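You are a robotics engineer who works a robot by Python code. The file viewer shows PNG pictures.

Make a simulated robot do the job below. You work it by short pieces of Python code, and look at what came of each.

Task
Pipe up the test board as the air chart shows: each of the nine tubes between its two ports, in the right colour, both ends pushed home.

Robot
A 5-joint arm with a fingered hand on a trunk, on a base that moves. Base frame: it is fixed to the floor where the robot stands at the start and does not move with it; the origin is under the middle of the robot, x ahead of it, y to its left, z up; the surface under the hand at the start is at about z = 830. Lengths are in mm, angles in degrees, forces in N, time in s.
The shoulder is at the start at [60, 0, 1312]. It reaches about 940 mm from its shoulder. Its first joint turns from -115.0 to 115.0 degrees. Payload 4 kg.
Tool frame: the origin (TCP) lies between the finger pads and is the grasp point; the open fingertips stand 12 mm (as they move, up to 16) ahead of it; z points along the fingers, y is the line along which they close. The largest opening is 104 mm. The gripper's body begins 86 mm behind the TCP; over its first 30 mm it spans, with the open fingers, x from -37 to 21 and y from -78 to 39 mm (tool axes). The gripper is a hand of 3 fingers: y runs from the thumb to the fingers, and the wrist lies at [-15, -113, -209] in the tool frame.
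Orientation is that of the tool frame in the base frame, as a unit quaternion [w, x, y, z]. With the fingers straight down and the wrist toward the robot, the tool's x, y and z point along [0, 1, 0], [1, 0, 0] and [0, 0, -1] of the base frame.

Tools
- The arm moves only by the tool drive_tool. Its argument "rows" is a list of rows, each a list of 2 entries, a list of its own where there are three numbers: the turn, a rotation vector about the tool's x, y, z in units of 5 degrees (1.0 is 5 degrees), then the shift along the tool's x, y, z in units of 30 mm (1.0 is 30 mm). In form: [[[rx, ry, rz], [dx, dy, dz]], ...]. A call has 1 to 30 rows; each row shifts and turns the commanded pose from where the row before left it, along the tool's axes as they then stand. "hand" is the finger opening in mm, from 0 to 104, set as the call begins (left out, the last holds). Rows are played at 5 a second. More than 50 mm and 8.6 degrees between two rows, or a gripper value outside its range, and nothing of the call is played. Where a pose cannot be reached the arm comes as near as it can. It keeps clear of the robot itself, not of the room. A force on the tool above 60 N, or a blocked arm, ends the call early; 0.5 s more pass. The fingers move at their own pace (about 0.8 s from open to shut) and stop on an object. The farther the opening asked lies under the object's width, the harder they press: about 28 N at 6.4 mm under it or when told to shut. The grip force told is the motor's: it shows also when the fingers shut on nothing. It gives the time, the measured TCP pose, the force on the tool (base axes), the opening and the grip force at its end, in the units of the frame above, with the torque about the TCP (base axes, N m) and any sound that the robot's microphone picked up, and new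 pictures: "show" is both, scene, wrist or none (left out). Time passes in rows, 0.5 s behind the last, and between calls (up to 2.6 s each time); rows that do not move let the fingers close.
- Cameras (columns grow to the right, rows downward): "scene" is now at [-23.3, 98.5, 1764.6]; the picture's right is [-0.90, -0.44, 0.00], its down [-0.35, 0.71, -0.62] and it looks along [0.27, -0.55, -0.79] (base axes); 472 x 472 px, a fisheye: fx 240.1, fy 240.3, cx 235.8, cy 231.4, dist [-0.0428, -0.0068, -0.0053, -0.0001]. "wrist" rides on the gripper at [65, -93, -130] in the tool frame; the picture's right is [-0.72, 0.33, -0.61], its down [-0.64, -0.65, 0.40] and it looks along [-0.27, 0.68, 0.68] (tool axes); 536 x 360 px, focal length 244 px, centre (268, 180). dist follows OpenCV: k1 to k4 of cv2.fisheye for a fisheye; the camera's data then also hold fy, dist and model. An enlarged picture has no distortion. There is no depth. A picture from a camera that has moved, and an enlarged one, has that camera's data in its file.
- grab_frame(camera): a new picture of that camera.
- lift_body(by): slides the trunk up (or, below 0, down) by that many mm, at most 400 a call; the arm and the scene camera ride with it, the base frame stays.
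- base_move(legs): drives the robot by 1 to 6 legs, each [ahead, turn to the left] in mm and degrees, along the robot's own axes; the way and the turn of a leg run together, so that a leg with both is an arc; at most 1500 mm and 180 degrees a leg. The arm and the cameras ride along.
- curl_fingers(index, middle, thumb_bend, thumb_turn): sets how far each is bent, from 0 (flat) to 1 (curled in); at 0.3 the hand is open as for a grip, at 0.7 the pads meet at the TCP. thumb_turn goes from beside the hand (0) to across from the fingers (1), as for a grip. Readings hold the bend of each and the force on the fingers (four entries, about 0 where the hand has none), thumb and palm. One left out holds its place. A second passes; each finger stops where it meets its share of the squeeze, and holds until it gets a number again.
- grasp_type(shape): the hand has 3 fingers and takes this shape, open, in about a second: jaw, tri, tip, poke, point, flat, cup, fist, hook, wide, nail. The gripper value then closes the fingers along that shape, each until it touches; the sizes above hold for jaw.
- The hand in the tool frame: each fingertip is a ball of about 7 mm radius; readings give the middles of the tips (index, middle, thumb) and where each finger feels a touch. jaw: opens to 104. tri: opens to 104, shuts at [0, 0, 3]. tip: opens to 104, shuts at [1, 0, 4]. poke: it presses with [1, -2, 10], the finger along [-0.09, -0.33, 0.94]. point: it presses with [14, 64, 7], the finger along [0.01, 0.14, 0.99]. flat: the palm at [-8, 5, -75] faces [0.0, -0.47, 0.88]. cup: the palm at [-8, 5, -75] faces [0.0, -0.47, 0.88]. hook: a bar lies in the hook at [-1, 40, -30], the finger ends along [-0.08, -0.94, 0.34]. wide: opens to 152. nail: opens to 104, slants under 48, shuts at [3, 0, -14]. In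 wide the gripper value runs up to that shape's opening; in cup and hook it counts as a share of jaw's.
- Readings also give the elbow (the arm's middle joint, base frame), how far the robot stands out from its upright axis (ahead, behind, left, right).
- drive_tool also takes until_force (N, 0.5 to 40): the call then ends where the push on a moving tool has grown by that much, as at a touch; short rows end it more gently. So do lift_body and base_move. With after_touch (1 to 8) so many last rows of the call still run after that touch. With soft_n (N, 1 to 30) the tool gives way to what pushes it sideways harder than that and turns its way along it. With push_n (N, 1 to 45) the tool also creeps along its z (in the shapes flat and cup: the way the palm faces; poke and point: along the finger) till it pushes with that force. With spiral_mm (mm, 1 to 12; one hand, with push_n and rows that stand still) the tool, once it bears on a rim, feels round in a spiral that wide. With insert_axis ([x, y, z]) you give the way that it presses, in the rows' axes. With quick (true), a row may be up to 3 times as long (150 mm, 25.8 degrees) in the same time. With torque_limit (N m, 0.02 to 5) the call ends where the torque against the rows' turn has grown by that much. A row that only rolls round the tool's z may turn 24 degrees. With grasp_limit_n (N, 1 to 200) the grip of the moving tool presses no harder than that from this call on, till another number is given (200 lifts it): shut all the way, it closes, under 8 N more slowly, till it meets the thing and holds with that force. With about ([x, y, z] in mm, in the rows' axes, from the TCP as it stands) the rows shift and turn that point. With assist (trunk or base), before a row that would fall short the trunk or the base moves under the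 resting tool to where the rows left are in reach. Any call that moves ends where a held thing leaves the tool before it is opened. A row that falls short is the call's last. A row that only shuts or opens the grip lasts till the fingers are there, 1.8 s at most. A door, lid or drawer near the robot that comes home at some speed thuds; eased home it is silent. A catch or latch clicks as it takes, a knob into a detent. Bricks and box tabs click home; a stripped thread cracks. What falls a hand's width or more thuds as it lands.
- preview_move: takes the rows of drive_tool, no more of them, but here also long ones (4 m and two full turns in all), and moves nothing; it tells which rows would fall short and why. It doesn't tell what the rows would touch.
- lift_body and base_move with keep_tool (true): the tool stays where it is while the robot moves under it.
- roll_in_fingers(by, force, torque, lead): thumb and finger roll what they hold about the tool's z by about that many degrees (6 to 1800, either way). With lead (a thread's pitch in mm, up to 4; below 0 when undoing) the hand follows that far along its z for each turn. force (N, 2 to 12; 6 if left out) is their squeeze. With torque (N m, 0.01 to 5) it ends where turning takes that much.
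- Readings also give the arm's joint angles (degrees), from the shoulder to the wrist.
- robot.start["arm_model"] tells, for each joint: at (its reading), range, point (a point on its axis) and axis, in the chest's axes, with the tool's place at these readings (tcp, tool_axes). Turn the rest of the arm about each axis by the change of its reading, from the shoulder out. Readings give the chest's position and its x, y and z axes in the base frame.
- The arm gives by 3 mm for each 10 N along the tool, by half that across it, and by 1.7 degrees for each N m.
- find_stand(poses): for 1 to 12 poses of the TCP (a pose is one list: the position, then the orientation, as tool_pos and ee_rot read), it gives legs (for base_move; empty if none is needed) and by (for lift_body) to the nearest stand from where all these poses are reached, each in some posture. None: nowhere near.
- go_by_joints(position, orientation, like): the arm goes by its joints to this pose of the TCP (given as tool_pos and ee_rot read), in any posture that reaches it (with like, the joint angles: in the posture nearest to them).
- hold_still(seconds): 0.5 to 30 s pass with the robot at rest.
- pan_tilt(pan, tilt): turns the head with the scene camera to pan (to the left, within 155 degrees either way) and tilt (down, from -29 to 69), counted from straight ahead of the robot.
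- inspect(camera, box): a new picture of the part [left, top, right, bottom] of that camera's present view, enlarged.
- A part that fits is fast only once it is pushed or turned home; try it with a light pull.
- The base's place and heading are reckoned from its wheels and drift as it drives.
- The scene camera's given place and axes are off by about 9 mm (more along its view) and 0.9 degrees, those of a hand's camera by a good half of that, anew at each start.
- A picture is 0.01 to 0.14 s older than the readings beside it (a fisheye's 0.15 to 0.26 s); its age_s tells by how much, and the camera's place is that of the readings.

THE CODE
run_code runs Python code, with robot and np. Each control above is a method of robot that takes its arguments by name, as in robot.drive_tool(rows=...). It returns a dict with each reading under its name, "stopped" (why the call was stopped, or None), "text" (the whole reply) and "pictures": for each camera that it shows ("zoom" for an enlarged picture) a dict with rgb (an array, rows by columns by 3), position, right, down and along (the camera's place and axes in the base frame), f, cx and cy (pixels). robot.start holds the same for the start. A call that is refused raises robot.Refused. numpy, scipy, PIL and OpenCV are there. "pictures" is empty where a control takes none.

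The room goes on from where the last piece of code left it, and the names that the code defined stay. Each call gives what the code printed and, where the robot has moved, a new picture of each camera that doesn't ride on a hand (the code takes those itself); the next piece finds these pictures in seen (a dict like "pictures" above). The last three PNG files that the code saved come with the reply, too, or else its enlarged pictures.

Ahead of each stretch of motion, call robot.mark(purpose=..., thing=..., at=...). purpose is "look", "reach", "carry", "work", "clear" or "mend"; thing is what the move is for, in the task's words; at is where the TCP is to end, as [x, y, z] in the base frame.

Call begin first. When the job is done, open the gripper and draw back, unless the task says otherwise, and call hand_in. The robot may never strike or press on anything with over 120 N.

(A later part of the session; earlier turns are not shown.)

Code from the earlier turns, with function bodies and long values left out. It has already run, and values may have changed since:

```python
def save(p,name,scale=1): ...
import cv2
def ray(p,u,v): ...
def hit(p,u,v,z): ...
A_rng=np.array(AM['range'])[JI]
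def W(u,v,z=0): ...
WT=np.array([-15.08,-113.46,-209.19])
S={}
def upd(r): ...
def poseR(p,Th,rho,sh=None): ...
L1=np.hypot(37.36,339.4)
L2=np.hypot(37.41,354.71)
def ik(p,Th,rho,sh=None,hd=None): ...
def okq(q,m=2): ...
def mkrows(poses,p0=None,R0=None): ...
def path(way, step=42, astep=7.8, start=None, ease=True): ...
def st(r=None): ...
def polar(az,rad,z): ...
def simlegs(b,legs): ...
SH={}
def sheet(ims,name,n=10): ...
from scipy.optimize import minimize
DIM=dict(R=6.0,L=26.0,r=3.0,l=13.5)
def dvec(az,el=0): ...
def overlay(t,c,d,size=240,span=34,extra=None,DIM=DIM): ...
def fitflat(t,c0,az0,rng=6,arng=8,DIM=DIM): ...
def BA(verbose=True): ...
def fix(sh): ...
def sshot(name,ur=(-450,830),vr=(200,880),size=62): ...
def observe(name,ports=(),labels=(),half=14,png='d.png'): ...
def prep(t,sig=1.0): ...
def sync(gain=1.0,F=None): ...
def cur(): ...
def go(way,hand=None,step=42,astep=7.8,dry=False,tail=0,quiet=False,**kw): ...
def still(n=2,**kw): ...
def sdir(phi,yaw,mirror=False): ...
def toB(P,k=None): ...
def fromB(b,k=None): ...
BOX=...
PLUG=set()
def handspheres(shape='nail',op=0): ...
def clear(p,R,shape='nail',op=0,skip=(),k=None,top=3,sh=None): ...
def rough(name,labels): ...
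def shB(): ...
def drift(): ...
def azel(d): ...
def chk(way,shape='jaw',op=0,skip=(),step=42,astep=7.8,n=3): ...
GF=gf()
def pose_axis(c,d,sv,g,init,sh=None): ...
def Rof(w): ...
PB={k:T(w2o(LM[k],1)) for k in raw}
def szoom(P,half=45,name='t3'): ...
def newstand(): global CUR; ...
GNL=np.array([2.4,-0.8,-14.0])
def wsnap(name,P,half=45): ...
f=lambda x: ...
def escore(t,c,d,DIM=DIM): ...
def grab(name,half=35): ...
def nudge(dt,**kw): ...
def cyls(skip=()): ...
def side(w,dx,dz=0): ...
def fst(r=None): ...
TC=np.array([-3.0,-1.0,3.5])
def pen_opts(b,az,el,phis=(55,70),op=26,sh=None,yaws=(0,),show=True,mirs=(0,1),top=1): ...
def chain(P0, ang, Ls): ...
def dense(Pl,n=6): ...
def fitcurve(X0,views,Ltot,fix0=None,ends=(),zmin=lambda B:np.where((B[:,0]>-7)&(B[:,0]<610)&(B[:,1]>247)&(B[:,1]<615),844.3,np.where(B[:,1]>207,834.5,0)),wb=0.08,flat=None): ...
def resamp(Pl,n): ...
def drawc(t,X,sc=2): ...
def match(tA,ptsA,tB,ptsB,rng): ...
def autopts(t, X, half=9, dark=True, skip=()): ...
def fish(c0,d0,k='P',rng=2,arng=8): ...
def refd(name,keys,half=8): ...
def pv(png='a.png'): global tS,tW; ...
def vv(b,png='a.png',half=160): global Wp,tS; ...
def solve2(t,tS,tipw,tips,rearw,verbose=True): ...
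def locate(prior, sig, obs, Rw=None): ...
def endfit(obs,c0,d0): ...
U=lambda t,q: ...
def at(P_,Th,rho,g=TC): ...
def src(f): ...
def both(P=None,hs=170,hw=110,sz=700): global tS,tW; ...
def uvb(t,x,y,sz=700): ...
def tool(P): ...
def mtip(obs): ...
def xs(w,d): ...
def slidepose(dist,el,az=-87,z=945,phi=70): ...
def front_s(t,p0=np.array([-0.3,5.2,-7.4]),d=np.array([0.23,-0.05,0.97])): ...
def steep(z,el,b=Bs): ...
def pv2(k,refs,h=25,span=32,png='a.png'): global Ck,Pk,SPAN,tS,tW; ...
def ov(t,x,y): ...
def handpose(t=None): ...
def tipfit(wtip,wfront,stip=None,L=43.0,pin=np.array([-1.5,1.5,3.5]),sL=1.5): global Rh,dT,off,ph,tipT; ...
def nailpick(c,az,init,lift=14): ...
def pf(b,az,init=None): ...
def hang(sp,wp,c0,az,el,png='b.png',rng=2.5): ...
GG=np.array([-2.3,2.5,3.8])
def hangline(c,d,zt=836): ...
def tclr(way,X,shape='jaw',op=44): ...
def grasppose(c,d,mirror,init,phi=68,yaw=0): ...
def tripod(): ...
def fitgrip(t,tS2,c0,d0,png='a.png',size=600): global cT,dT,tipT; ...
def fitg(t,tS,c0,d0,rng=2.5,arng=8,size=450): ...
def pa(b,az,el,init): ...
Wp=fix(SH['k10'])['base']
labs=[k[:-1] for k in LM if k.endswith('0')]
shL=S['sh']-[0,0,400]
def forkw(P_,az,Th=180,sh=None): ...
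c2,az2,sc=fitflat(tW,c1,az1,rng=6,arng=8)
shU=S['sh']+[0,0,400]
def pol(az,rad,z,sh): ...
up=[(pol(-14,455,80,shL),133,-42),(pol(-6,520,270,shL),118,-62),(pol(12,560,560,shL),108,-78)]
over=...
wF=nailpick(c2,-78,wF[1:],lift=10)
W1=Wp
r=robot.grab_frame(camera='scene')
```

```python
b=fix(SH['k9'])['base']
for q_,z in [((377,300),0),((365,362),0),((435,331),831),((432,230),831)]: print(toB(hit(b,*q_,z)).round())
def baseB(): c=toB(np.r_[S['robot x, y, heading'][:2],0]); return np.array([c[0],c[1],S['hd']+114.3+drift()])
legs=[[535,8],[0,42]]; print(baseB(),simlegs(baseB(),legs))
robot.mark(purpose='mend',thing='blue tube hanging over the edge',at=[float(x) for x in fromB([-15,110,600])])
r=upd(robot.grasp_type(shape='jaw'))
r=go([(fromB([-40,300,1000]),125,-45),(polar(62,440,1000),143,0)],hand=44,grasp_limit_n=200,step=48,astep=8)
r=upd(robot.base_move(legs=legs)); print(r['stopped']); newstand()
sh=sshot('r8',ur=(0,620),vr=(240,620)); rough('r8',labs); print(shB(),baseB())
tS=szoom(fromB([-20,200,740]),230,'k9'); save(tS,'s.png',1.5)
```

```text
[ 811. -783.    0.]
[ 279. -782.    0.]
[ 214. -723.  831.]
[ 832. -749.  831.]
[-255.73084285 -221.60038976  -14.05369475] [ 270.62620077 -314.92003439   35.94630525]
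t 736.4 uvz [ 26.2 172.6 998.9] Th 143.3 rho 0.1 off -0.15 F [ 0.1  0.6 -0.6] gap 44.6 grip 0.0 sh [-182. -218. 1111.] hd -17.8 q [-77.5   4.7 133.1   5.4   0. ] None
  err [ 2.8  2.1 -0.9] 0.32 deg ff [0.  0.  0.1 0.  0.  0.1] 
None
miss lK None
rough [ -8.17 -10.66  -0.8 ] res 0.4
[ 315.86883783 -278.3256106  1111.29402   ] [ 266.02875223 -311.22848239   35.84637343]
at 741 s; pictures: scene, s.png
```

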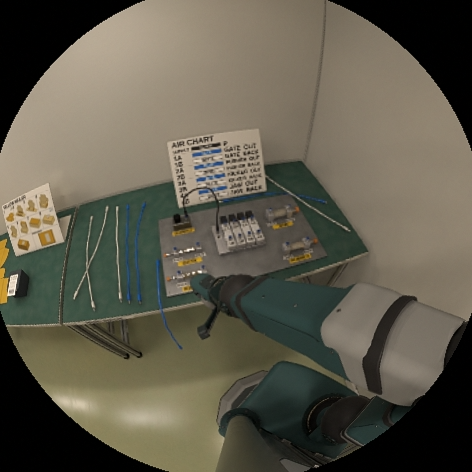

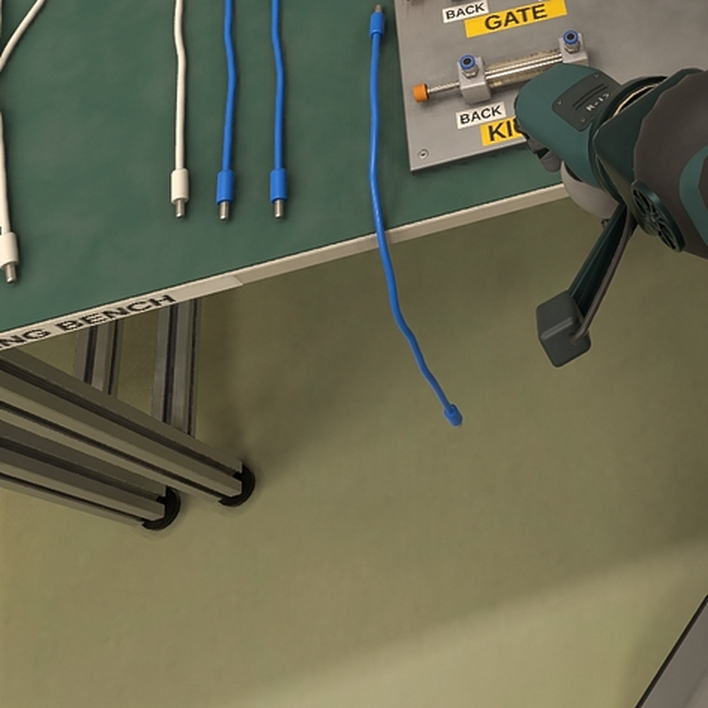

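```python
observe('r8',ports=[k for k in PB if k not in PLUG],labels=labs,png='d.png'); BA(); print(shB(),drift())
tS=fix(SH['k9'])['tiles'][-1]
print('table end',toB(hit(tS,377/1.5,24/1.5,837.5)).round(),'edge',toB(hit(tS,381/1.5,228/1.5,845)).round())
for z in (560,580,600,620): print(toB(hit(tS,453/1.5,414/1.5,z)).round())
pen_opts([-25,95,585],-80,-80,phis=(72,),op=24)
```

```text
r8 {'1A': [0.1, -0.2], '2A': [0.1, -0.1], '3A': [0.0, -0.1], '4A': [0.1, -0.1], '1B': [0.1, -0.1], '2B': [0.1, -0.1], '3B': [0.1, 0.0], '4B': [0.0, 0.0], 'GB': [0.8, -0.8], 'GO': [0.6, -0.8], 'KB': [-0.0, 0.1], 'KO': [-0.0, 0.3], 'JO': [-0.7, 1.0], 'JB': [-0.2, 1.4], 'PO': [0.1, -0.1], 'PB': [0.1, -0.2], 'lS': [0.1, -0.2], 'lG': [0.1, 0.1], 'lK': [32.52, 19.29, 0.87], 'lJ': [-0.2, 0.1], 'lP': [-0.0, -0.0]}
scene [-11.21  -2.52 -12.82  -0.17  -0.24  -0.36] [0.75 0.77 1.   0.04 0.05 0.06]
wrist [-1.57  0.71  9.22  0.1  -0.15 -0.32] [0.54 0.45 0.4  0.07 0.07 0.06]
{'valve': np.float64(900.6), 'lcyl': np.float64(886.0), 'rcyl': np.float64(893.6), 'board': np.float64(841.4), 'slv': np.float64(837.4), 'P': np.float64(876.7), 'SUPPLY': np.float64(892.5)} [0.7 0.6 0.5 0.5 0.8 0.5 0.6]
{1: [13.75, -15.19, 1.0], 2: [3.82, -15.14, 1.53], 3: [-4.47, -8.65, 2.51], 4: [6.56, -16.37, 1.85], 5: [0.0, -0.0, 0.0], 6: [4.4, -14.09, 2.56], 7: [-0.0, 0.0, 0.0], 8: [13.95, -25.1, 3.9]}
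{'s2': (0.4, 1.21), 's1': (0.23, 0.59), 'w2': (0.25, 0.75), 'w0': (0.23, 0.34), 'w3': (0.27, 0.44), 'w4': (0.27, 0.46), 's3': (0.21, 0.42), 'w21': (0.25, 0.44), 's7': (0.23, 0.55), 's9': (0.1, 0.2), 's6': (0.14, 0.39), 'r8': (0.34, 0.8)}
[ 315.04089263 -278.64234491 1111.29402   ] 2.908325684937254
table end [-25. 398. 838.] edge [-33. 204. 845.]
[-42. 132. 560.]
[-39. 127. 580.]
[-35. 122. 600.]
[-32. 117. 620.]
phi 72 yaw 0 N Th,rho [149.  35.] y [ 98. -10.] z [-143.  -70.] [-93.  77.  99. -27.  35.] [('palm-table', 89.5)]
phi 72 yaw 0 M Th,rho [148. -21.] y [146.  -7.] z [ 24. -77.] [-97.  76.  98. -25. -21.] [('palm-table', 111.6)]
at 741 s; pictures: d.png
```

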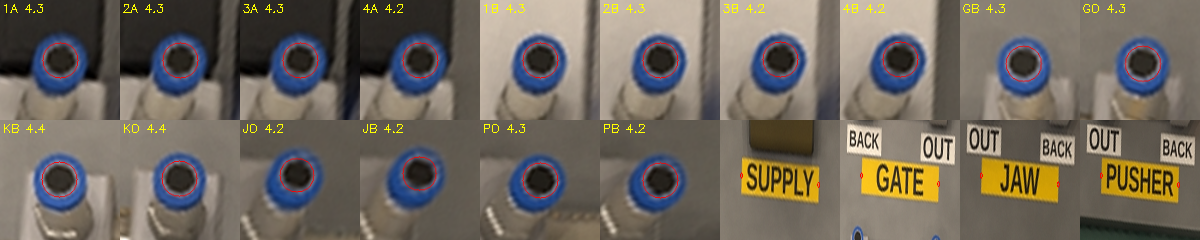

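```python
c0=fromB([-38,125,590]); way=[(fromB([90,90,900]),146,-8),(fromB([-20,45,650]),148,-20)]
chk(way,'jaw',44); tclr(way,hangline(c0,dvec(-90,-88)))
robot.mark(purpose='reach',thing='blue tube end for 4A',at=[float(x) for x in c0])
r=go(way,step=40)
tS=szoom(c0,60,'k9'); tW=wsnap('k10',c0,70)
def show2(sz=700): sheet([cv2.resize(np.asarray(tS['rgb']),(sz,sz),interpolation=cv2.INTER_CUBIC),cv2.resize(np.asarray(tW['rgb']),(sz,sz),interpolation=cv2.INTER_CUBIC)],'a.png',2)
show2()
```

```text
11 rows; least [(88.0, 'middle-table', 4), (90.4, 'middle-table', 3), (91.2, 'middle-table', 5)] IK bad [] q end [-100.   65.  113.  -30.  -20.]
tube clearance [(40.7, 'middle', 22), (41.1, 'middle', 21), (41.2, 'middle', 23)] of 27
t 744.2 uvz [ -4.9  53.9 651. ] Th 148.0 rho -20.2 off 0.00 F [0.6 0.1 0.3] gap 44.6 grip 0.0 sh [ 313. -288. 1111.] hd 32.8 q [-100.2   64.6  113.1  -29.7  -20.1] None
  err [-0.3  0.9  0.6] 0.09 deg ff [0.1 0.1 0.  0.1 0.  0.1]
at 744 s; pictures: scene, a.png
```

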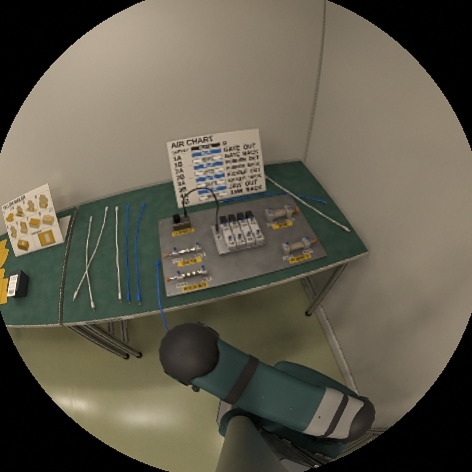

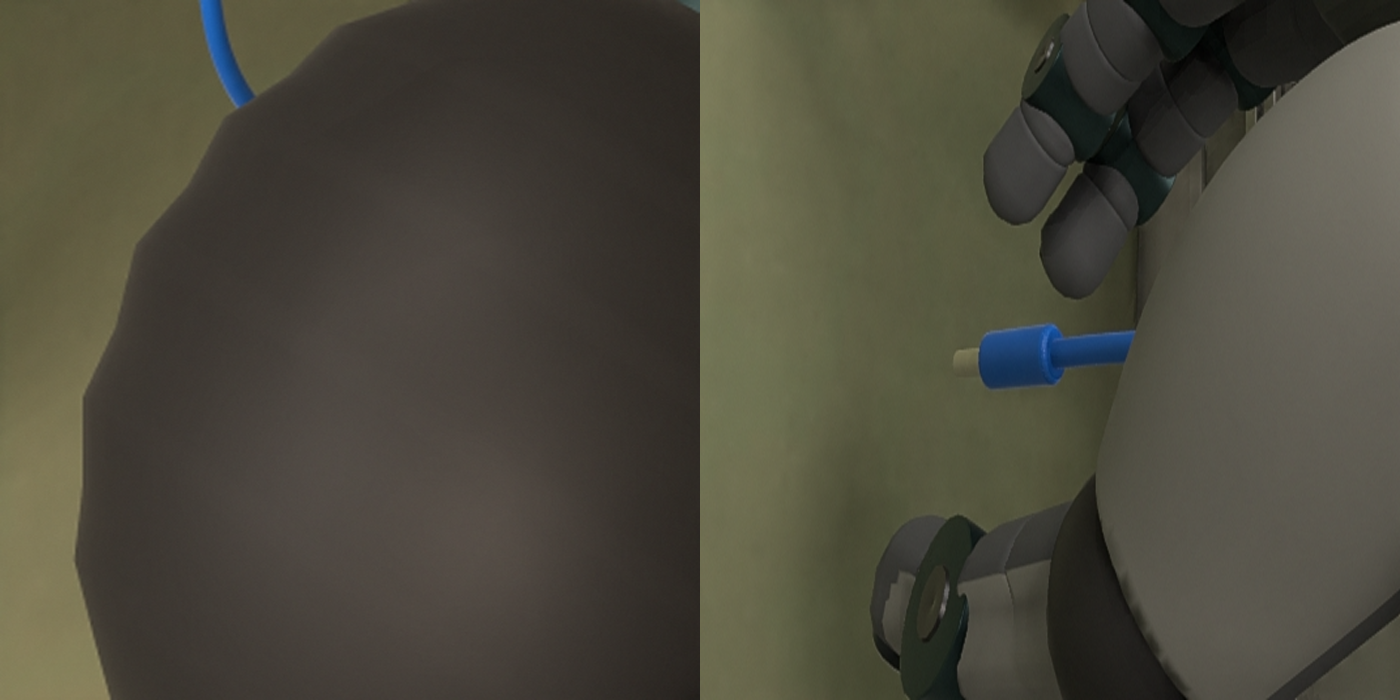

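```python
A_,B_=fromB([-42,132,560]),fromB([-32,117,620]); e_=(B_-A_)/np.linalg.norm(B_-A_)
uv=uvb(tW,1019-700,357); d_=ray(tW,*uv); M=np.c_[d_,-e_]; s_=np.linalg.lstsq(M,A_-tW['position'],rcond=None)[0]; c0=tW['position']+s_[0]*d_; print(toB(c0).round(1),np.linalg.norm(A_+s_[1]*e_-c0).round(1))
def fitw(t,c0,d0,sig=2.0,rng=2,arng=20,size=500):
    d0=d0/np.linalg.norm(d0); e1=np.cross(d0,[1,0.2,0]); e1/=np.linalg.norm(e1); e2=np.cross(d0,e1); a=(c0-t['position'])/np.linalg.norm(c0-t['position'])
    def cd(x): d=d0+np.radians(x[3])*e1+np.radians(x[4])*e2; return c0+x[:3],d/np.linalg.norm(d)
    f=lambda x:-escore(t,*cd(x))+0.02*(x[:3]@a/sig)**2
    k=t['f']/np.linalg.norm(c0-t['position']); prep(t,round(max(1,0.8*k),1))
    G=np.random.RandomState(0).uniform(-1,1,(1500,5))*[rng,rng,rng,arng,arng]; G=sorted(G,key=f)[:5]; simp=lambda x,k=1:np.array(x)+np.r_[np.zeros((1,5)),np.diag([1,1,1,4,4])*k]
    x=min([minimize(f,x,method='Nelder-Mead',options=dict(initial_simplex=simp(x),maxfev=200)) for x in G],key=lambda r:r.fun).x
    prep(t,round(max(0.8,0.3*k),1)); r=minimize(f,x,method='Nelder-Mead',options=dict(initial_simplex=simp(x,.5),xatol=.03,fatol=1e-4,maxfev=700)); c,d=cd(r.x)
    return c,d,-r.fun,overlay(t,c,d,size,36)
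cH,dH,sc,im=fitw(tW,c0,dvec(-90,-88)); print(toB(cH).round(1),np.round(azel(dH)),sc); sheet([im],'a.png',1)
```

```text
[-41.6 130.2 567.1] 0.8
[-41.7 130.9 567.5] [-85. -83.] 1.1259872707666645
at 744 s; pictures: a.png
```

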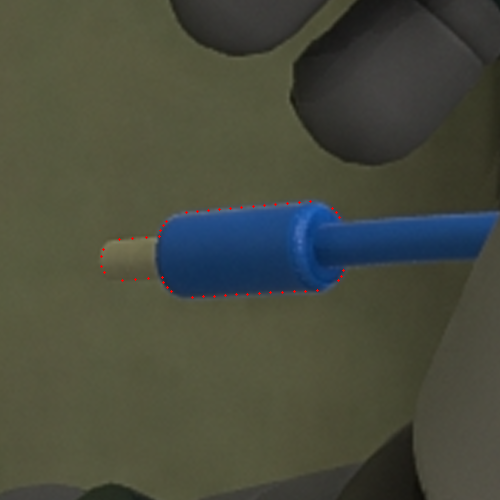

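```python
def grasppose(c,d,mirror,init,phi=70,yaw=0,bk=4.0): return pose_axis(c-bk*d,d,sdir(phi,yaw,mirror),GG,init)
wG=grasppose(cH,dH,True,(148,-21)); print(np.round(wG[1:]),ik(*wG).round(),clear(wG[0],Rof(wG),'jaw',24))
XH=hangline(cH,dH)
way=[(side(wG,-58)[0]+Rof(wG)@[0,-22,-15],wG[1],wG[2]),side(wG,-32),wG]
chk(way,'jaw',44); tclr(way[:2],XH)
r=go(way,step=22,hand=38)
t=grab('g1w',32); cT=GG+4*sdir(70,0,True); dT=sdir(70,0,True)
c_,d_,sc,im=fitw(t,cT,dT,sig=3,arng=8); print(c_.round(1),d_.round(2),sc,'plan',cT.round(1)); sheet([overlay(t,cT,dT,500,36),im],'a.png',2)
```

```text
[145. -25.] [-96.  80.  90. -25. -25.] [('wrist-table', 95.0), ('wrist-board', 153.1), ('middle-KB', 178.6)]
5 rows; least [(95.0, 'wrist-table', 4), (110.1, 'wrist-table', 3), (142.4, 'palm-table', 0)] IK bad [] q end [-96.  80.  90. -25. -25.]
tube clearance [(26.8, 'palm', 9), (32.4, 'middle', 8), (37.8, 'middle', 7)] of 10
t 746.4 uvz [-22.9 136.2 573.7] Th 145.1 rho -24.7 off -0.15 F [0.  0.1 0. ] gap 36.0 grip 0.1 sh [ 313. -288. 1111.] hd 32.8 q [-95.8  80.1  90.3 -25.3 -24.9] None
  err [-0.2 -0.  -0.8] 0.15 deg ff [0.1 0.  0.  0.  0.  0. ] 
[-0.4  2.3  8.1] [ 0.37 -0.02  0.93] 1.267191482379715 plan [-0.9  2.5  7.6]
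at 746 s; pictures: scene, a.png
```

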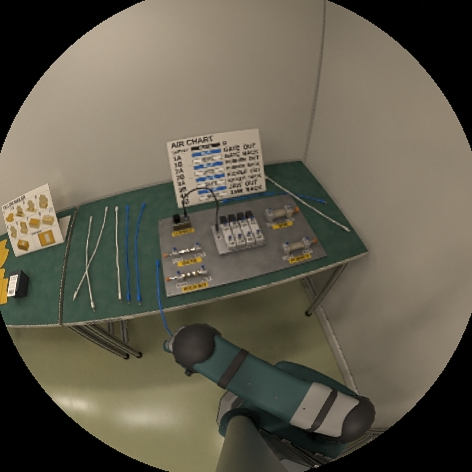

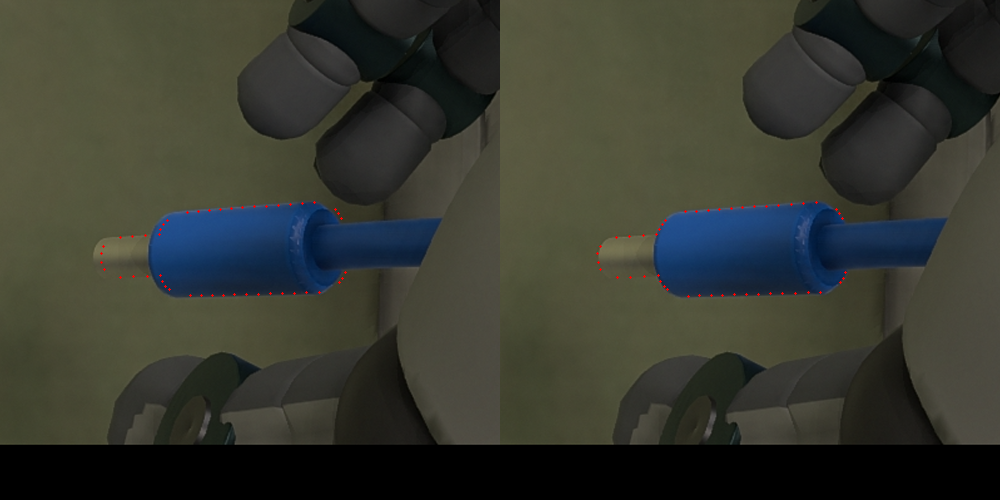

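```python
r=upd(robot.curl_fingers(index=0.71,middle=0.715,thumb_bend=0.64)); fst(r)
r=upd(robot.curl_fingers(thumb_bend=0.715)); fst(r)
t=grab('g1w',32); cT,dT,ims=fitg(t,None,np.array([-0.5,0.5,6.]),sdir(73,0,True)); tipT=cT+26*dT; sheet(ims,'a.png',1)
```

```text
t 747.7 bend [0.71, 0.71, 0.64, 1.0] tips [[6.6, 4.1, 3.0], [-11.5, 5.0, 1.0], [0.7, -15.7, 2.7]] ff [0.5, 0.1, 0.5, 0.0] gap 6.1 grip 0.0 ([[1.8, -0.5, 4.3], None, [-0.5, -10.5, 3.4]], None)
t 748.8 bend [0.71, 0.7, 0.68, 1.0] tips [[6.6, 4.1, 3.0], [-7.1, 7.3, 3.5], [2.3, -10.9, 2.8]] ff [9.4, 16.3, 16.0, 0.0] gap 0.0 grip 20.6 ([[2.3, 2.1, 4.6], [-5.2, 3.1, 4.2], [0.7, -7.0, 3.9]], None)
c [-1.5 -1.2  6.7] d [ 0.23 -0.02  0.97] tip [ 4.5 -1.6 32. ] shift [-0.5  1.4] dist [10.1  9.6 10.8] along [-1.8 -4.5 -2.7] sc 0.63
at 749 s; pictures: scene, a.png
```

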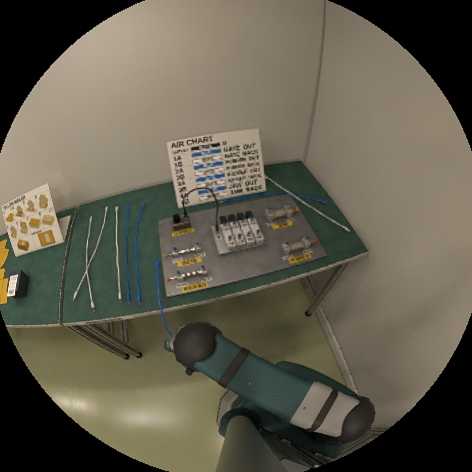

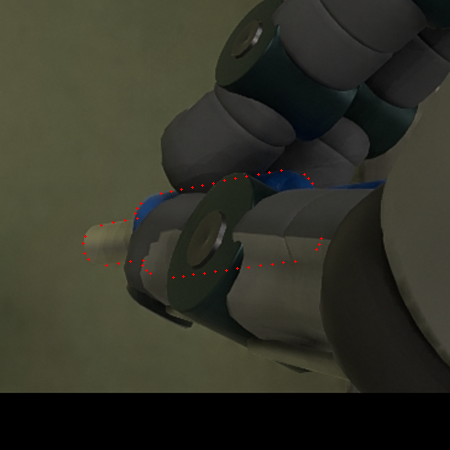

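```python
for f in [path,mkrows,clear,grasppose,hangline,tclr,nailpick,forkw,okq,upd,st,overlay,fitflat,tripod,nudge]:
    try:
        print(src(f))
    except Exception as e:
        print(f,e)
print(S['sh'],toB(S['sh']),S['hd'],toB(S['p']),cur()[1:],S['fingertips'],S['finger forces'])
b=robot.grab_frame(camera='scene')['pictures']['scene']; save(b,'s.png',2)
both()
```

```text
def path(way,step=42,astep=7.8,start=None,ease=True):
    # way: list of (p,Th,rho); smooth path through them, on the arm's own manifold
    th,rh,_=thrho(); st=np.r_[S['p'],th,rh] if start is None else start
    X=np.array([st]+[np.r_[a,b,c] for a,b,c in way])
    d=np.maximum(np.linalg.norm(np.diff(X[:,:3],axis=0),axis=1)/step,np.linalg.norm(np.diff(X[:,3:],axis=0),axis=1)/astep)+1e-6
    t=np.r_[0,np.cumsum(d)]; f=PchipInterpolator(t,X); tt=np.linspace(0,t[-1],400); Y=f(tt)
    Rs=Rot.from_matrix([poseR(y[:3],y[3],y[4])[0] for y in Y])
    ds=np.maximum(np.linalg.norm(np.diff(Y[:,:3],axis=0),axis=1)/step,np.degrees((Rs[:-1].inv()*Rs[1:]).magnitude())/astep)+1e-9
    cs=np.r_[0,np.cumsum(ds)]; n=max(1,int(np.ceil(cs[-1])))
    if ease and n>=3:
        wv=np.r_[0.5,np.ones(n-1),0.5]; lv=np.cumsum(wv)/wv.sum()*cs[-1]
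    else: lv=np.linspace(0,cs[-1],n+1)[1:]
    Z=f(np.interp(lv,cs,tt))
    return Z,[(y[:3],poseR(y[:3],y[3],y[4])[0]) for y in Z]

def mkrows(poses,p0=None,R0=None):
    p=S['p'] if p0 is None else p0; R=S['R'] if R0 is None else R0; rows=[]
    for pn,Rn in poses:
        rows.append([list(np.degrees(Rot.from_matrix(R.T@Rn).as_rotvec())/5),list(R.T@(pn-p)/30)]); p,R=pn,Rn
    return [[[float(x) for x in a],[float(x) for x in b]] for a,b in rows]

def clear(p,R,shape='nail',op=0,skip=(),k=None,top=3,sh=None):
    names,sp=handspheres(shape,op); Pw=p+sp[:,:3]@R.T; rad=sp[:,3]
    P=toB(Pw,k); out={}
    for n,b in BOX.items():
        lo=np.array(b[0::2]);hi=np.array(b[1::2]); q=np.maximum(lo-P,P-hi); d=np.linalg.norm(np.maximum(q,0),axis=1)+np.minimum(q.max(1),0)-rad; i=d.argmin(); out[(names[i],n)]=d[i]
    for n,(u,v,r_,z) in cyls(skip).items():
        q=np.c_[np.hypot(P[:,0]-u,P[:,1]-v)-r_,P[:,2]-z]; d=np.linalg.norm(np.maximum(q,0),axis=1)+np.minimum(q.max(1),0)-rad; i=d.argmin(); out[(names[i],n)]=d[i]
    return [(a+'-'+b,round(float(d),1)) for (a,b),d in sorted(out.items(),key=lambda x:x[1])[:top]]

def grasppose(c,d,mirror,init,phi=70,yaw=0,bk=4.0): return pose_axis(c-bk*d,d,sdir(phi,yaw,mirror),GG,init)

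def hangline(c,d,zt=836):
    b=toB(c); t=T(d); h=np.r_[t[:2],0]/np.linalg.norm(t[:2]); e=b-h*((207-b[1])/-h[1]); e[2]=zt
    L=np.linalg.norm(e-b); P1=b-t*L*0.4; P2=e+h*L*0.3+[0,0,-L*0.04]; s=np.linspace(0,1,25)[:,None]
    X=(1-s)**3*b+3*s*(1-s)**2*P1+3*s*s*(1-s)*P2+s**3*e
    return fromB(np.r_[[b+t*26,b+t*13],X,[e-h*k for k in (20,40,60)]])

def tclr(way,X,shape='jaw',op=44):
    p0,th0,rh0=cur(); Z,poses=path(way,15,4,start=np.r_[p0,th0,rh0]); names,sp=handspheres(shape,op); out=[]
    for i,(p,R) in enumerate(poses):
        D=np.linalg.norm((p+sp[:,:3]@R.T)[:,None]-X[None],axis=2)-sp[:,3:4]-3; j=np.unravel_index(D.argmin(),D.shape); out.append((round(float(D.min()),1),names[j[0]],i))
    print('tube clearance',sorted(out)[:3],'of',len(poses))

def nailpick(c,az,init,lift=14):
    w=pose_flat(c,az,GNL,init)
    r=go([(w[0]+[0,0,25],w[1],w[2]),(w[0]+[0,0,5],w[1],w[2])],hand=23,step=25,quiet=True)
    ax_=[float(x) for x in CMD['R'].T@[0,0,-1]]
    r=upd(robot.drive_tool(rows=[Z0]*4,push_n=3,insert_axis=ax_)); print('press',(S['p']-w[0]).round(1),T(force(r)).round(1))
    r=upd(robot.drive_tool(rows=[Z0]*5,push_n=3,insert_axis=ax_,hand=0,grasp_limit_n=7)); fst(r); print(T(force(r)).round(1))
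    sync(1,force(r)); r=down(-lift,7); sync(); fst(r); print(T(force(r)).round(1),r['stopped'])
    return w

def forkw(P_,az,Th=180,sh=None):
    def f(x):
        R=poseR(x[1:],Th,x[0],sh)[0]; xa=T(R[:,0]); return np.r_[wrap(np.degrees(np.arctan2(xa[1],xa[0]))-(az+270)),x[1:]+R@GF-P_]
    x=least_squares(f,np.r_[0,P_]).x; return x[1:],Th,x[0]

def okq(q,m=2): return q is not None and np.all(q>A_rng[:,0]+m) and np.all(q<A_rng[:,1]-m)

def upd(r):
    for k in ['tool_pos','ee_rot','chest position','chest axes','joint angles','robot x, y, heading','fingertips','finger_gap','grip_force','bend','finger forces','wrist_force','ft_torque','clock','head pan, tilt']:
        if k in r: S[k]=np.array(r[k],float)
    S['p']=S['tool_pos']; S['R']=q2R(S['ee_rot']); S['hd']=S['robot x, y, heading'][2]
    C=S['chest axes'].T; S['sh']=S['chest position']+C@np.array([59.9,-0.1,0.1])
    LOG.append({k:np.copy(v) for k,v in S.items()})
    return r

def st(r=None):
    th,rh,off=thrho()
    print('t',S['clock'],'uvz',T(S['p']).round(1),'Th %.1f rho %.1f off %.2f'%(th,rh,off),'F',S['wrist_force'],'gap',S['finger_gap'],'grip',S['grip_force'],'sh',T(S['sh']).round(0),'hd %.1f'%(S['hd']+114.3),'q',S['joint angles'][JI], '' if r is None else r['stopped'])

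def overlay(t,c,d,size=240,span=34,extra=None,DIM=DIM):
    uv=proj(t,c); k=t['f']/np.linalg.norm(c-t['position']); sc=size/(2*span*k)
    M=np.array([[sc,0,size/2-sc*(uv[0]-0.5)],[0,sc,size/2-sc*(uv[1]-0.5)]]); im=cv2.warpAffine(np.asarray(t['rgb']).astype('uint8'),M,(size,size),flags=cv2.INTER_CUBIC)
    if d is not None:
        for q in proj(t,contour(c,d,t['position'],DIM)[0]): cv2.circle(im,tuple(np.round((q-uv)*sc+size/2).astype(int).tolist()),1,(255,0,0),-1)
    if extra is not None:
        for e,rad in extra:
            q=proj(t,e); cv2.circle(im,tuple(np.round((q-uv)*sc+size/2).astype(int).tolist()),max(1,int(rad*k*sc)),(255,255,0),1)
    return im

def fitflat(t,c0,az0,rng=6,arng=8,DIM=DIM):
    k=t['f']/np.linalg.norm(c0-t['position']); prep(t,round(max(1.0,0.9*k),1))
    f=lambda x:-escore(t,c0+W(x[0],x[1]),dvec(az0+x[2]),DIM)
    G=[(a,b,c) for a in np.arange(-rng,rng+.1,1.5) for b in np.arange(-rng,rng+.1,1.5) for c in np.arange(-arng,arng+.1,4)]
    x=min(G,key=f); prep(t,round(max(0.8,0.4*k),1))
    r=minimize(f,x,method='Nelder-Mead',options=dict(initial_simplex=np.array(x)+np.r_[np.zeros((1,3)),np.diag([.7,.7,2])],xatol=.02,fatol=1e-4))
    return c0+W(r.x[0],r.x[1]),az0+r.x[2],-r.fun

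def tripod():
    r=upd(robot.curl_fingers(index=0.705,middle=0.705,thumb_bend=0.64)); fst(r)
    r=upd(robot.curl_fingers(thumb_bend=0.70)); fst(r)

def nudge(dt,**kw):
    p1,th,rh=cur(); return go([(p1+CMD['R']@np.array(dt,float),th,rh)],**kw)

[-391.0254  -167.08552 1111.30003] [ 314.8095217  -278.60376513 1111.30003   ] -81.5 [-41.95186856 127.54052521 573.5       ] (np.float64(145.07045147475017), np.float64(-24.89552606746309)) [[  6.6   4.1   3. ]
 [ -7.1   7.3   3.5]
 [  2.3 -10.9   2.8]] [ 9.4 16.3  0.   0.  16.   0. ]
at 749 s; pictures: s.png, a.png
```

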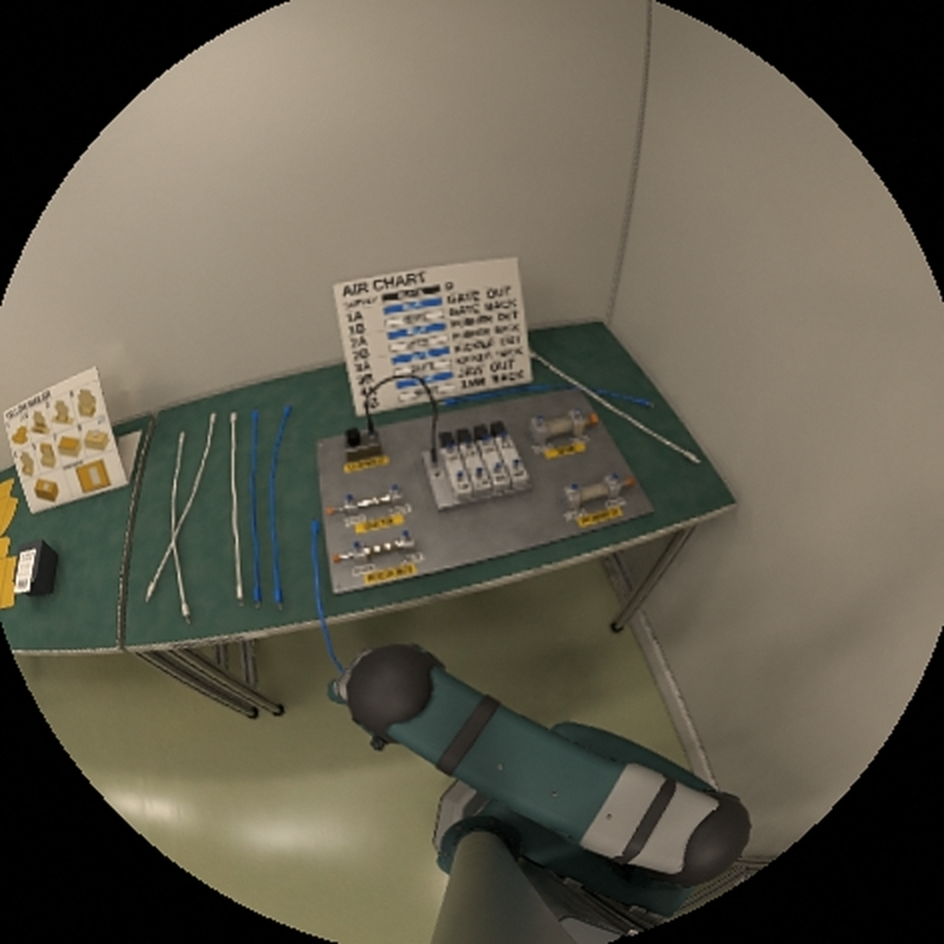

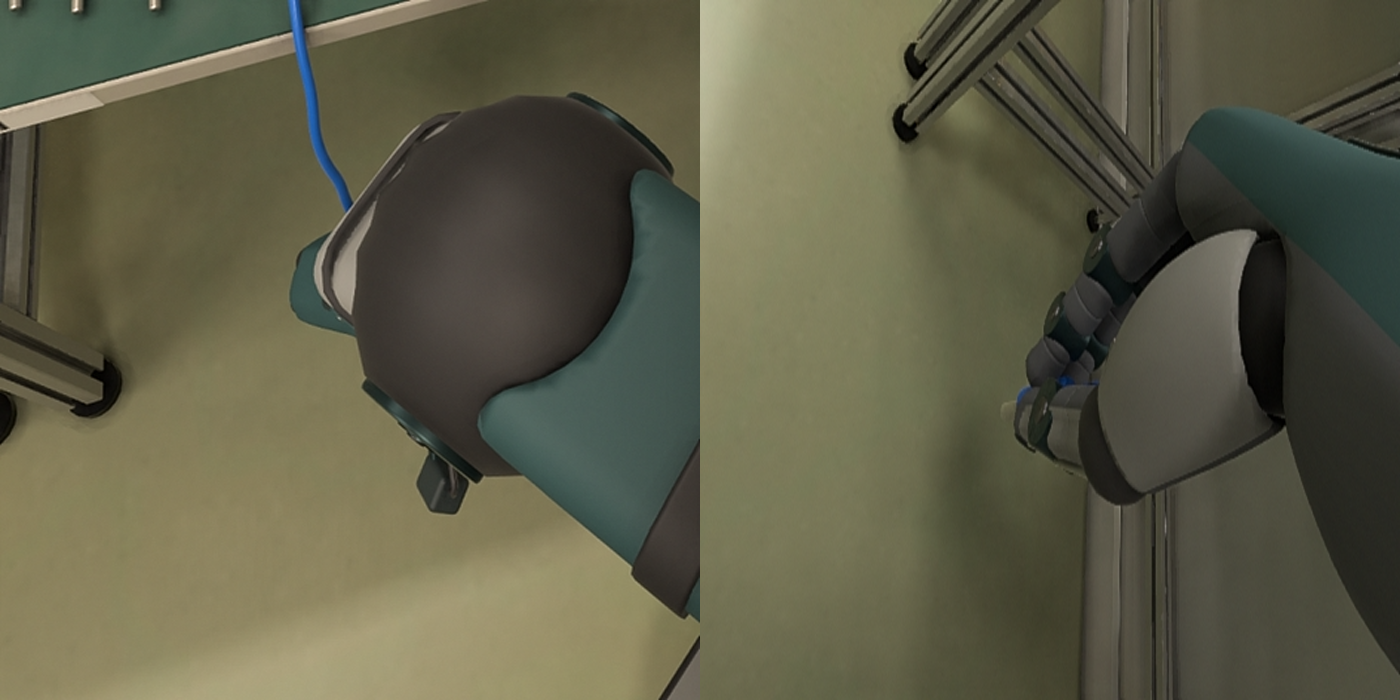

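```python
import types
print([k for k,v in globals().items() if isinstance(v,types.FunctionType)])
print(BOX); print(cyls(())); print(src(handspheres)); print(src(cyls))
print(GG,TC,GNL,GF,WT,DIM,L1,L2,A_rng)
import os; print(os.cpu_count())
try:
    import numba; print('numba')
except Exception as e: print(e)
```

```text
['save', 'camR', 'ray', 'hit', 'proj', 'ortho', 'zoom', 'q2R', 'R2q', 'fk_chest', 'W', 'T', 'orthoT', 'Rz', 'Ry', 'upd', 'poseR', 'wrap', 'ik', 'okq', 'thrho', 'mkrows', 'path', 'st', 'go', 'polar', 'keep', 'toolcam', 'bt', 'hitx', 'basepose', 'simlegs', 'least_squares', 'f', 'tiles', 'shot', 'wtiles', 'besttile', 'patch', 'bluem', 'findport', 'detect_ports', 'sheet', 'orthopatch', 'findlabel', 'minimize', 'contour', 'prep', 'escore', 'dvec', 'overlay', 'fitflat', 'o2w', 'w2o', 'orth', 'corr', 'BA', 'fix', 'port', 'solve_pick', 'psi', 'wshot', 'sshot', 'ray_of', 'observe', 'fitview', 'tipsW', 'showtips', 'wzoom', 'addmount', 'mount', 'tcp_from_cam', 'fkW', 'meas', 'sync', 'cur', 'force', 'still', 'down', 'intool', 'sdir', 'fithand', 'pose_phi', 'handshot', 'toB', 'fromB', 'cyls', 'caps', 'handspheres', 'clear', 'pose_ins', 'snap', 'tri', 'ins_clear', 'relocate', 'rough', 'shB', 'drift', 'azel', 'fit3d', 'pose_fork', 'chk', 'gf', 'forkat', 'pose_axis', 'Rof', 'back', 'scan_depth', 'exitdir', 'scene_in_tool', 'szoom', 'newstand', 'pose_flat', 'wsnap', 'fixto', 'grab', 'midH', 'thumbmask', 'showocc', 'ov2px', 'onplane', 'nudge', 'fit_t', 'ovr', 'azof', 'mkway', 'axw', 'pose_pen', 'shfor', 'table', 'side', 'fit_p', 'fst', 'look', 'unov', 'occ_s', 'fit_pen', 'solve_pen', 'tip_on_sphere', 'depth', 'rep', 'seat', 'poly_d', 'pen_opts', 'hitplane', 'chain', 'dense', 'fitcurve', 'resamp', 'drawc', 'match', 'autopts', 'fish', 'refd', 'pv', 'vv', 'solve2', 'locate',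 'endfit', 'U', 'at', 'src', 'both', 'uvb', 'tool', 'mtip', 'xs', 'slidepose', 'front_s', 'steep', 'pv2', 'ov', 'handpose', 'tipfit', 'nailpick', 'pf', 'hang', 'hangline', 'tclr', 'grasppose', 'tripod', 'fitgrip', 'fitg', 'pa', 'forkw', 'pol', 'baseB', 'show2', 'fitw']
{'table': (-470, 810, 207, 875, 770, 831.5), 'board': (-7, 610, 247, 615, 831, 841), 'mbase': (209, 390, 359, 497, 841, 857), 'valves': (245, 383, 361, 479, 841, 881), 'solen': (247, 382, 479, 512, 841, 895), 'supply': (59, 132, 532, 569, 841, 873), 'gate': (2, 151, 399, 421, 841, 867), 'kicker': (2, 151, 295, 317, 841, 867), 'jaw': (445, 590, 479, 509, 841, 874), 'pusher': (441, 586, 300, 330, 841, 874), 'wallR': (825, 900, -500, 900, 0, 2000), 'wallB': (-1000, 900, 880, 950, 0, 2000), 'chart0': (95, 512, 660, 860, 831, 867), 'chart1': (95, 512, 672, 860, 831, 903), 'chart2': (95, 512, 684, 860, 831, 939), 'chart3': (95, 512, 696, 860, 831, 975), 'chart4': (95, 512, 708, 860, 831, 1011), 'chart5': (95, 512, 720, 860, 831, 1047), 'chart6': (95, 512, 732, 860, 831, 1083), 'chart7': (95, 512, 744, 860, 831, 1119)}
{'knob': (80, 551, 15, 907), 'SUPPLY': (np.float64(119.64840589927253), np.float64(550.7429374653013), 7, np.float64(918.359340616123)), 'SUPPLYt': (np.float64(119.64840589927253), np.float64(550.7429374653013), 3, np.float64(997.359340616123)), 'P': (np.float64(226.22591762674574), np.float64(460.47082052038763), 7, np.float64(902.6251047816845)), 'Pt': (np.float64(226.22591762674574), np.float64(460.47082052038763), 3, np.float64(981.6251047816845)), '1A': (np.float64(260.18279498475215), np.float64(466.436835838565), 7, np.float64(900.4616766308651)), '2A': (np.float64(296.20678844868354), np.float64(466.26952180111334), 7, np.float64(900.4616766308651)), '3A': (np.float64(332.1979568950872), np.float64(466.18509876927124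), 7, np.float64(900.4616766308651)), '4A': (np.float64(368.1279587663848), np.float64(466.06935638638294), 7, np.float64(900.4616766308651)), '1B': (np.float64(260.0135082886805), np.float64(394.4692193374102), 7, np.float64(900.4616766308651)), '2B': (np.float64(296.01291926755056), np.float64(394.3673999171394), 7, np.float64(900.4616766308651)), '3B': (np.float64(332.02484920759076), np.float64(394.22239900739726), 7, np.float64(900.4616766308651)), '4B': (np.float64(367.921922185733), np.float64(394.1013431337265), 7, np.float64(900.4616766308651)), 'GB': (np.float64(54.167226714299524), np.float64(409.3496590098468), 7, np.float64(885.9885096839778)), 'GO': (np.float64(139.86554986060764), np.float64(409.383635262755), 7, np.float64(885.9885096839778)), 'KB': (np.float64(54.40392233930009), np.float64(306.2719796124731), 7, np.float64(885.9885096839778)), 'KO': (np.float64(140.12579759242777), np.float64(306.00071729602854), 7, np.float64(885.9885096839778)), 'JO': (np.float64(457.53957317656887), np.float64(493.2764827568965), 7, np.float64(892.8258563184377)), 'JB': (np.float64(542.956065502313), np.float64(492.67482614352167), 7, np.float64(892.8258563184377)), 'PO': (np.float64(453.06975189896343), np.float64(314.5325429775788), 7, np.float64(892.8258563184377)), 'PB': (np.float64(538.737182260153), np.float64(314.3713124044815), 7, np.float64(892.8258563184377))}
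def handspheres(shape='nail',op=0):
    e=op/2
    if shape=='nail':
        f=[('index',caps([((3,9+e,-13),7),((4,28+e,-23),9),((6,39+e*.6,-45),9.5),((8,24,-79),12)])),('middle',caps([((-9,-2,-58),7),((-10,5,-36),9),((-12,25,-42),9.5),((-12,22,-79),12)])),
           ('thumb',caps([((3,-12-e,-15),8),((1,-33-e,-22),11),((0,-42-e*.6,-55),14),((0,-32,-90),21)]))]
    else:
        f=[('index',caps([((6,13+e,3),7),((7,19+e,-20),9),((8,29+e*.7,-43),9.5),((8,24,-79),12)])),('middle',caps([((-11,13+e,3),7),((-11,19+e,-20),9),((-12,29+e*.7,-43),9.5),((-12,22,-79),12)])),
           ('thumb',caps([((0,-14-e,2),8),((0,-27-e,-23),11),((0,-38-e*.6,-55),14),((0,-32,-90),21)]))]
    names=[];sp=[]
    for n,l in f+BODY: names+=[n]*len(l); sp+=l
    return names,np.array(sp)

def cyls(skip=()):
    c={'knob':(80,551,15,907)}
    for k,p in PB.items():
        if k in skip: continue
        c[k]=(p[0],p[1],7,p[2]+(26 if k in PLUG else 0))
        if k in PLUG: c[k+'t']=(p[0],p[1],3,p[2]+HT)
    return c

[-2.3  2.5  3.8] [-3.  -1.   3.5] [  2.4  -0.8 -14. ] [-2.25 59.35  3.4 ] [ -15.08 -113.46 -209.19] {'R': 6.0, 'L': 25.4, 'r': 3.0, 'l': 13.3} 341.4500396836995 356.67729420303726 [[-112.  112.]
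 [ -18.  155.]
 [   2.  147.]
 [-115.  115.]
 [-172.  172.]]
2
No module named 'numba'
at 749 s; pictures: none, as the robot has not moved
```

```python
class Rod:
    # units mm, s; weight per mm = 1; nodes from held sleeve centre (0) to far sleeve centre (N)
    def __init__(s,X,L=476,N=28,Lg=95,me=25,mu=0.6):
        X=np.asarray(X,float); cs=np.r_[0,np.cumsum(np.linalg.norm(np.diff(X,axis=0),axis=1))]
        s.x=np.c_[tuple(np.interp(np.linspace(0,cs[-1],N+1),cs,X[:,k]) for k in range(3))]; s.N=N; s.l=L/N; s.v=np.zeros_like(s.x); s.mu=mu
        s.w=np.ones(N+1)*s.l; s.w[[0,-1]]=s.l/2+me; s.EI=Lg**3
        D=np.zeros((N-1,N+1))
        for i in range(N-1): D[i,i:i+3]=[1,-2,1]
        k=np.ones(N-1); s.K=s.EI/s.l**3*(D.T*k)@D; s.lam=np.zeros(N); s.rad=np.ones(N+1)*3; s.rad[[0,-1]]=6
        s.lo=np.array([b[0::2] for b in BOX.values()],float); s.hi=np.array([b[1::2] for b in BOX.values()],float); s.cy=np.array([v for k,v in cyls(()).items() if not k.endswith('t')],float)
    def contacts(s,x,sph):
        # sample nodes and mid points
        N=s.N; A=np.zeros((3*N+1,N+1))
        for j in range(3*N+1):
            i=min(j//3,N-1); a=j/3-i; A[j,i]=1-a; A[j,i+1]=a
        s.A=A
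    def coll(s,x,sph):
        if not hasattr(s,'A'): s.contacts(x,sph)
        P=s.A@x; r=s.A@s.rad; out=[]
        q=np.clip(P[:,None],s.lo,s.hi); d=P[:,None]-q; n=np.linalg.norm(d,axis=2)
        for j,b in zip(*np.where(n<r[:,None]+0.0)):
            if n[j,b]>1e-6: out.append((j,d[j,b]/n[j,b],r[j]-n[j,b],1))
            else:
                e=np.r_[P[j]-s.lo[b],s.hi[b]-P[j]]; k=e.argmin(); nn=np.zeros(3); nn[k%3]=1 if k>2 else -1; out.append((j,nn,r[j]+e[k],1))
        q=np.stack([np.broadcast_to(s.cy[:,0],(len(P),len(s.cy))),np.broadcast_to(s.cy[:,1],(len(P),len(s.cy))),np.clip(P[:,2:3],841,s.cy[:,3]-s.cy[:,2])],-1); d=P[:,None]-q; n=np.linalg.norm(d,axis=2)
        for j,b in zip(*np.where(n<r[:,None]+s.cy[:,2])):
            if 6<j<len(P)-(7 if s.two else 0): out.append((j,d[j,b]/n[j,b],r[j]+s.cy[b,2]-n[j,b],1))
        if sph is not None:
            d=P[:,None]-sph[:,:3]; n=np.linalg.norm(d,axis=2); pen=r[:,None]+sph[:,3]-n
            for j in np.where(pen.max(1)>0)[0]:
                b=pen[j].argmax()
                if j>5: out.append((j,d[j,b]/n[j,b],pen[j,b],0))
        return out
    def step(s,c0,d0,c1=None,d1=None,sph=None,h=0.02,it=4,damp=3.0):
        N=s.N; g=9810.; m=s.w/g; s.two=c1 is not None; x0=s.x.copy(); xt=x0+s.v*h/(1+damp*h); x=xt.copy(); kc=300.; kb=2*s.EI/s.l**3; I3=np.eye(3)
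        for _ in range(it):
            H=s.K+np.diag(m/h**2); G=s.K@x+(m/h**2)[:,None]*(x-xt); G[:,2]+=s.w
            H=H.copy(); tb=[]
            for i,j,c,d in ((0,1,c0,d0),(N,N-1,c1,d1)):
                if c is None: continue
                H[i,i]+=1e5; G[i]+=1e5*(x[i]-c)
                if d is not None:
                    e=x[j]-x[i]+d*s.l; kk=kb*4; H[j,j]+=kk; H[i,i]+=kk; H[i,j]-=kk; H[j,i]-=kk; G[j]+=kk*e; G[i]-=kk*e; tb.append(np.cross(-d*s.l,kk*e))
            t=np.diff(x,axis=0); ln=np.linalg.norm(t,axis=1); t=t/ln[:,None]; lp=np.maximum(s.lam,0)/s.l
            for i in range(N): H[i,i]+=lp[i]; H[i+1,i+1]+=lp[i]; H[i,i+1]-=lp[i]; H[i+1,i]-=lp[i]
            H=np.kron(H,I3); s.con=s.coll(x,sph)
            for j,n,pen,fr in s.con:
                a=s.A[j]; idx=np.nonzero(a)[0]; fn=kc*pen; dx=a@(x-x0); dt=dx-n*(dx@n); kf=(s.mu*min(fn,600)/max(np.linalg.norm(dt),0.05)) if fr else 0
                Hc=kc*np.outer(n,n)+kf*(I3-np.outer(n,n)); gc=-fn*n+kf*dt
                for p in idx:
                    G[p]+=a[p]*gc
                    for q in idx: H[3*p:3*p+3,3*q:3*q+3]+=a[p]*a[q]*Hc
            J=np.zeros((N,3*N+3))
            for i in range(N): J[i,3*i:3*i+3]=-t[i]; J[i,3*i+3:3*i+6]=t[i]
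            sol=np.linalg.solve(np.block([[H,J.T],[J,-1e-6*np.eye(N)]]),np.r_[-G.ravel(),s.l-ln]); x=x+sol[:3*N+3].reshape(-1,3); s.lam=sol[3*N+3:]
        s.v=(x-x0)/h; s.x=x; s.M=tb[0] if tb else None
    def end(s): d=s.x[-1]-s.x[-2]; return s.x[-1].round(0),np.round([np.degrees(np.arctan2(d[1],d[0])),np.degrees(np.arcsin(d[2]/np.linalg.norm(d)))])
import time
t0=time.time()
for Lg in (80,95,110,130):
  for me in (15,50):
    th=np.linspace(0,np.pi,12); X=np.r_[np.c_[50-50*np.cos(th),0*th-300,1200+50*np.sin(th)],[[100,-300,1200-319]]]
    r_=Rod(X,Lg=Lg,me=me)
    for i in range(80): r_.step(np.array([0,-300,1200.]),np.array([0,0,-1.]),h=0.05,it=2,damp=10)
    e1=r_.end()
    out=[]
    for oh in (170,285):
        X=np.array([[-200,207+476-oh,837.5],[-200,207,835],[-200,207-oh,835]]); r2=Rod(X,Lg=Lg,me=me)
        for i in range(80): r2.step(X[0],None,h=0.05,it=3,damp=10)
        out.append(r2.end())
    print(Lg,me,e1[0]-[0,-300,1200],'top',(r_.x[:,2].max()-1200).round(),out)
print(time.time()-t0)
```

```text
80 15 [  66.    0. -403.] top 22.0 [(array([-200.,  136.,  684.]), array([-90., -74.])), (array([-200.,  164.,  559.]), array([-90., -89.]))]
80 50 [  62.    0. -406.] top 21.0 [(array([-200.,  149.,  679.]), array([-90., -80.])), (array([-200.,  169.,  558.]), array([-90., -89.]))]
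95 15 [  92.    0. -378.] top 27.0 [(array([-200.,  112.,  697.]), array([-90., -64.])), (array([-200.,  145.,  564.]), array([-90., -86.]))]
95 50 [  87.    0. -382.] top 27.0 [(array([-200.,  128.,  688.]), array([-90., -72.])), (array([-200.,  153.,  562.]), array([-90., -88.]))]
110 15 [ 123.    0. -352.] top 35.0 [(array([-200.,   89.,  715.]), array([-90., -52.])), (array([-200.,  122.,  570.]), array([-90., -82.]))]
110 50 [ 115.    0. -358.] top 34.0 [(array([-200.,  108.,  700.]), array([-90., -63.])), (array([-200.,  134.,  567.]), array([-90., -85.]))]
130 15 [ 174.    0. -312.] top 45.0 [(array([-200.,   65.,  742.]), array([-90., -38.])), (array([-200.,   89.,  583.]), array([-90., -74.]))]
130 50 [ 160.    0. -320.] top 43.0 [(array([-200.,   83.,  721.]), array([-90., -50.])), (array([-200.,  104.,  577.]), array([-90., -79.]))]
10.34876799583435
at 749 s; pictures: none, as the robot has not moved
```

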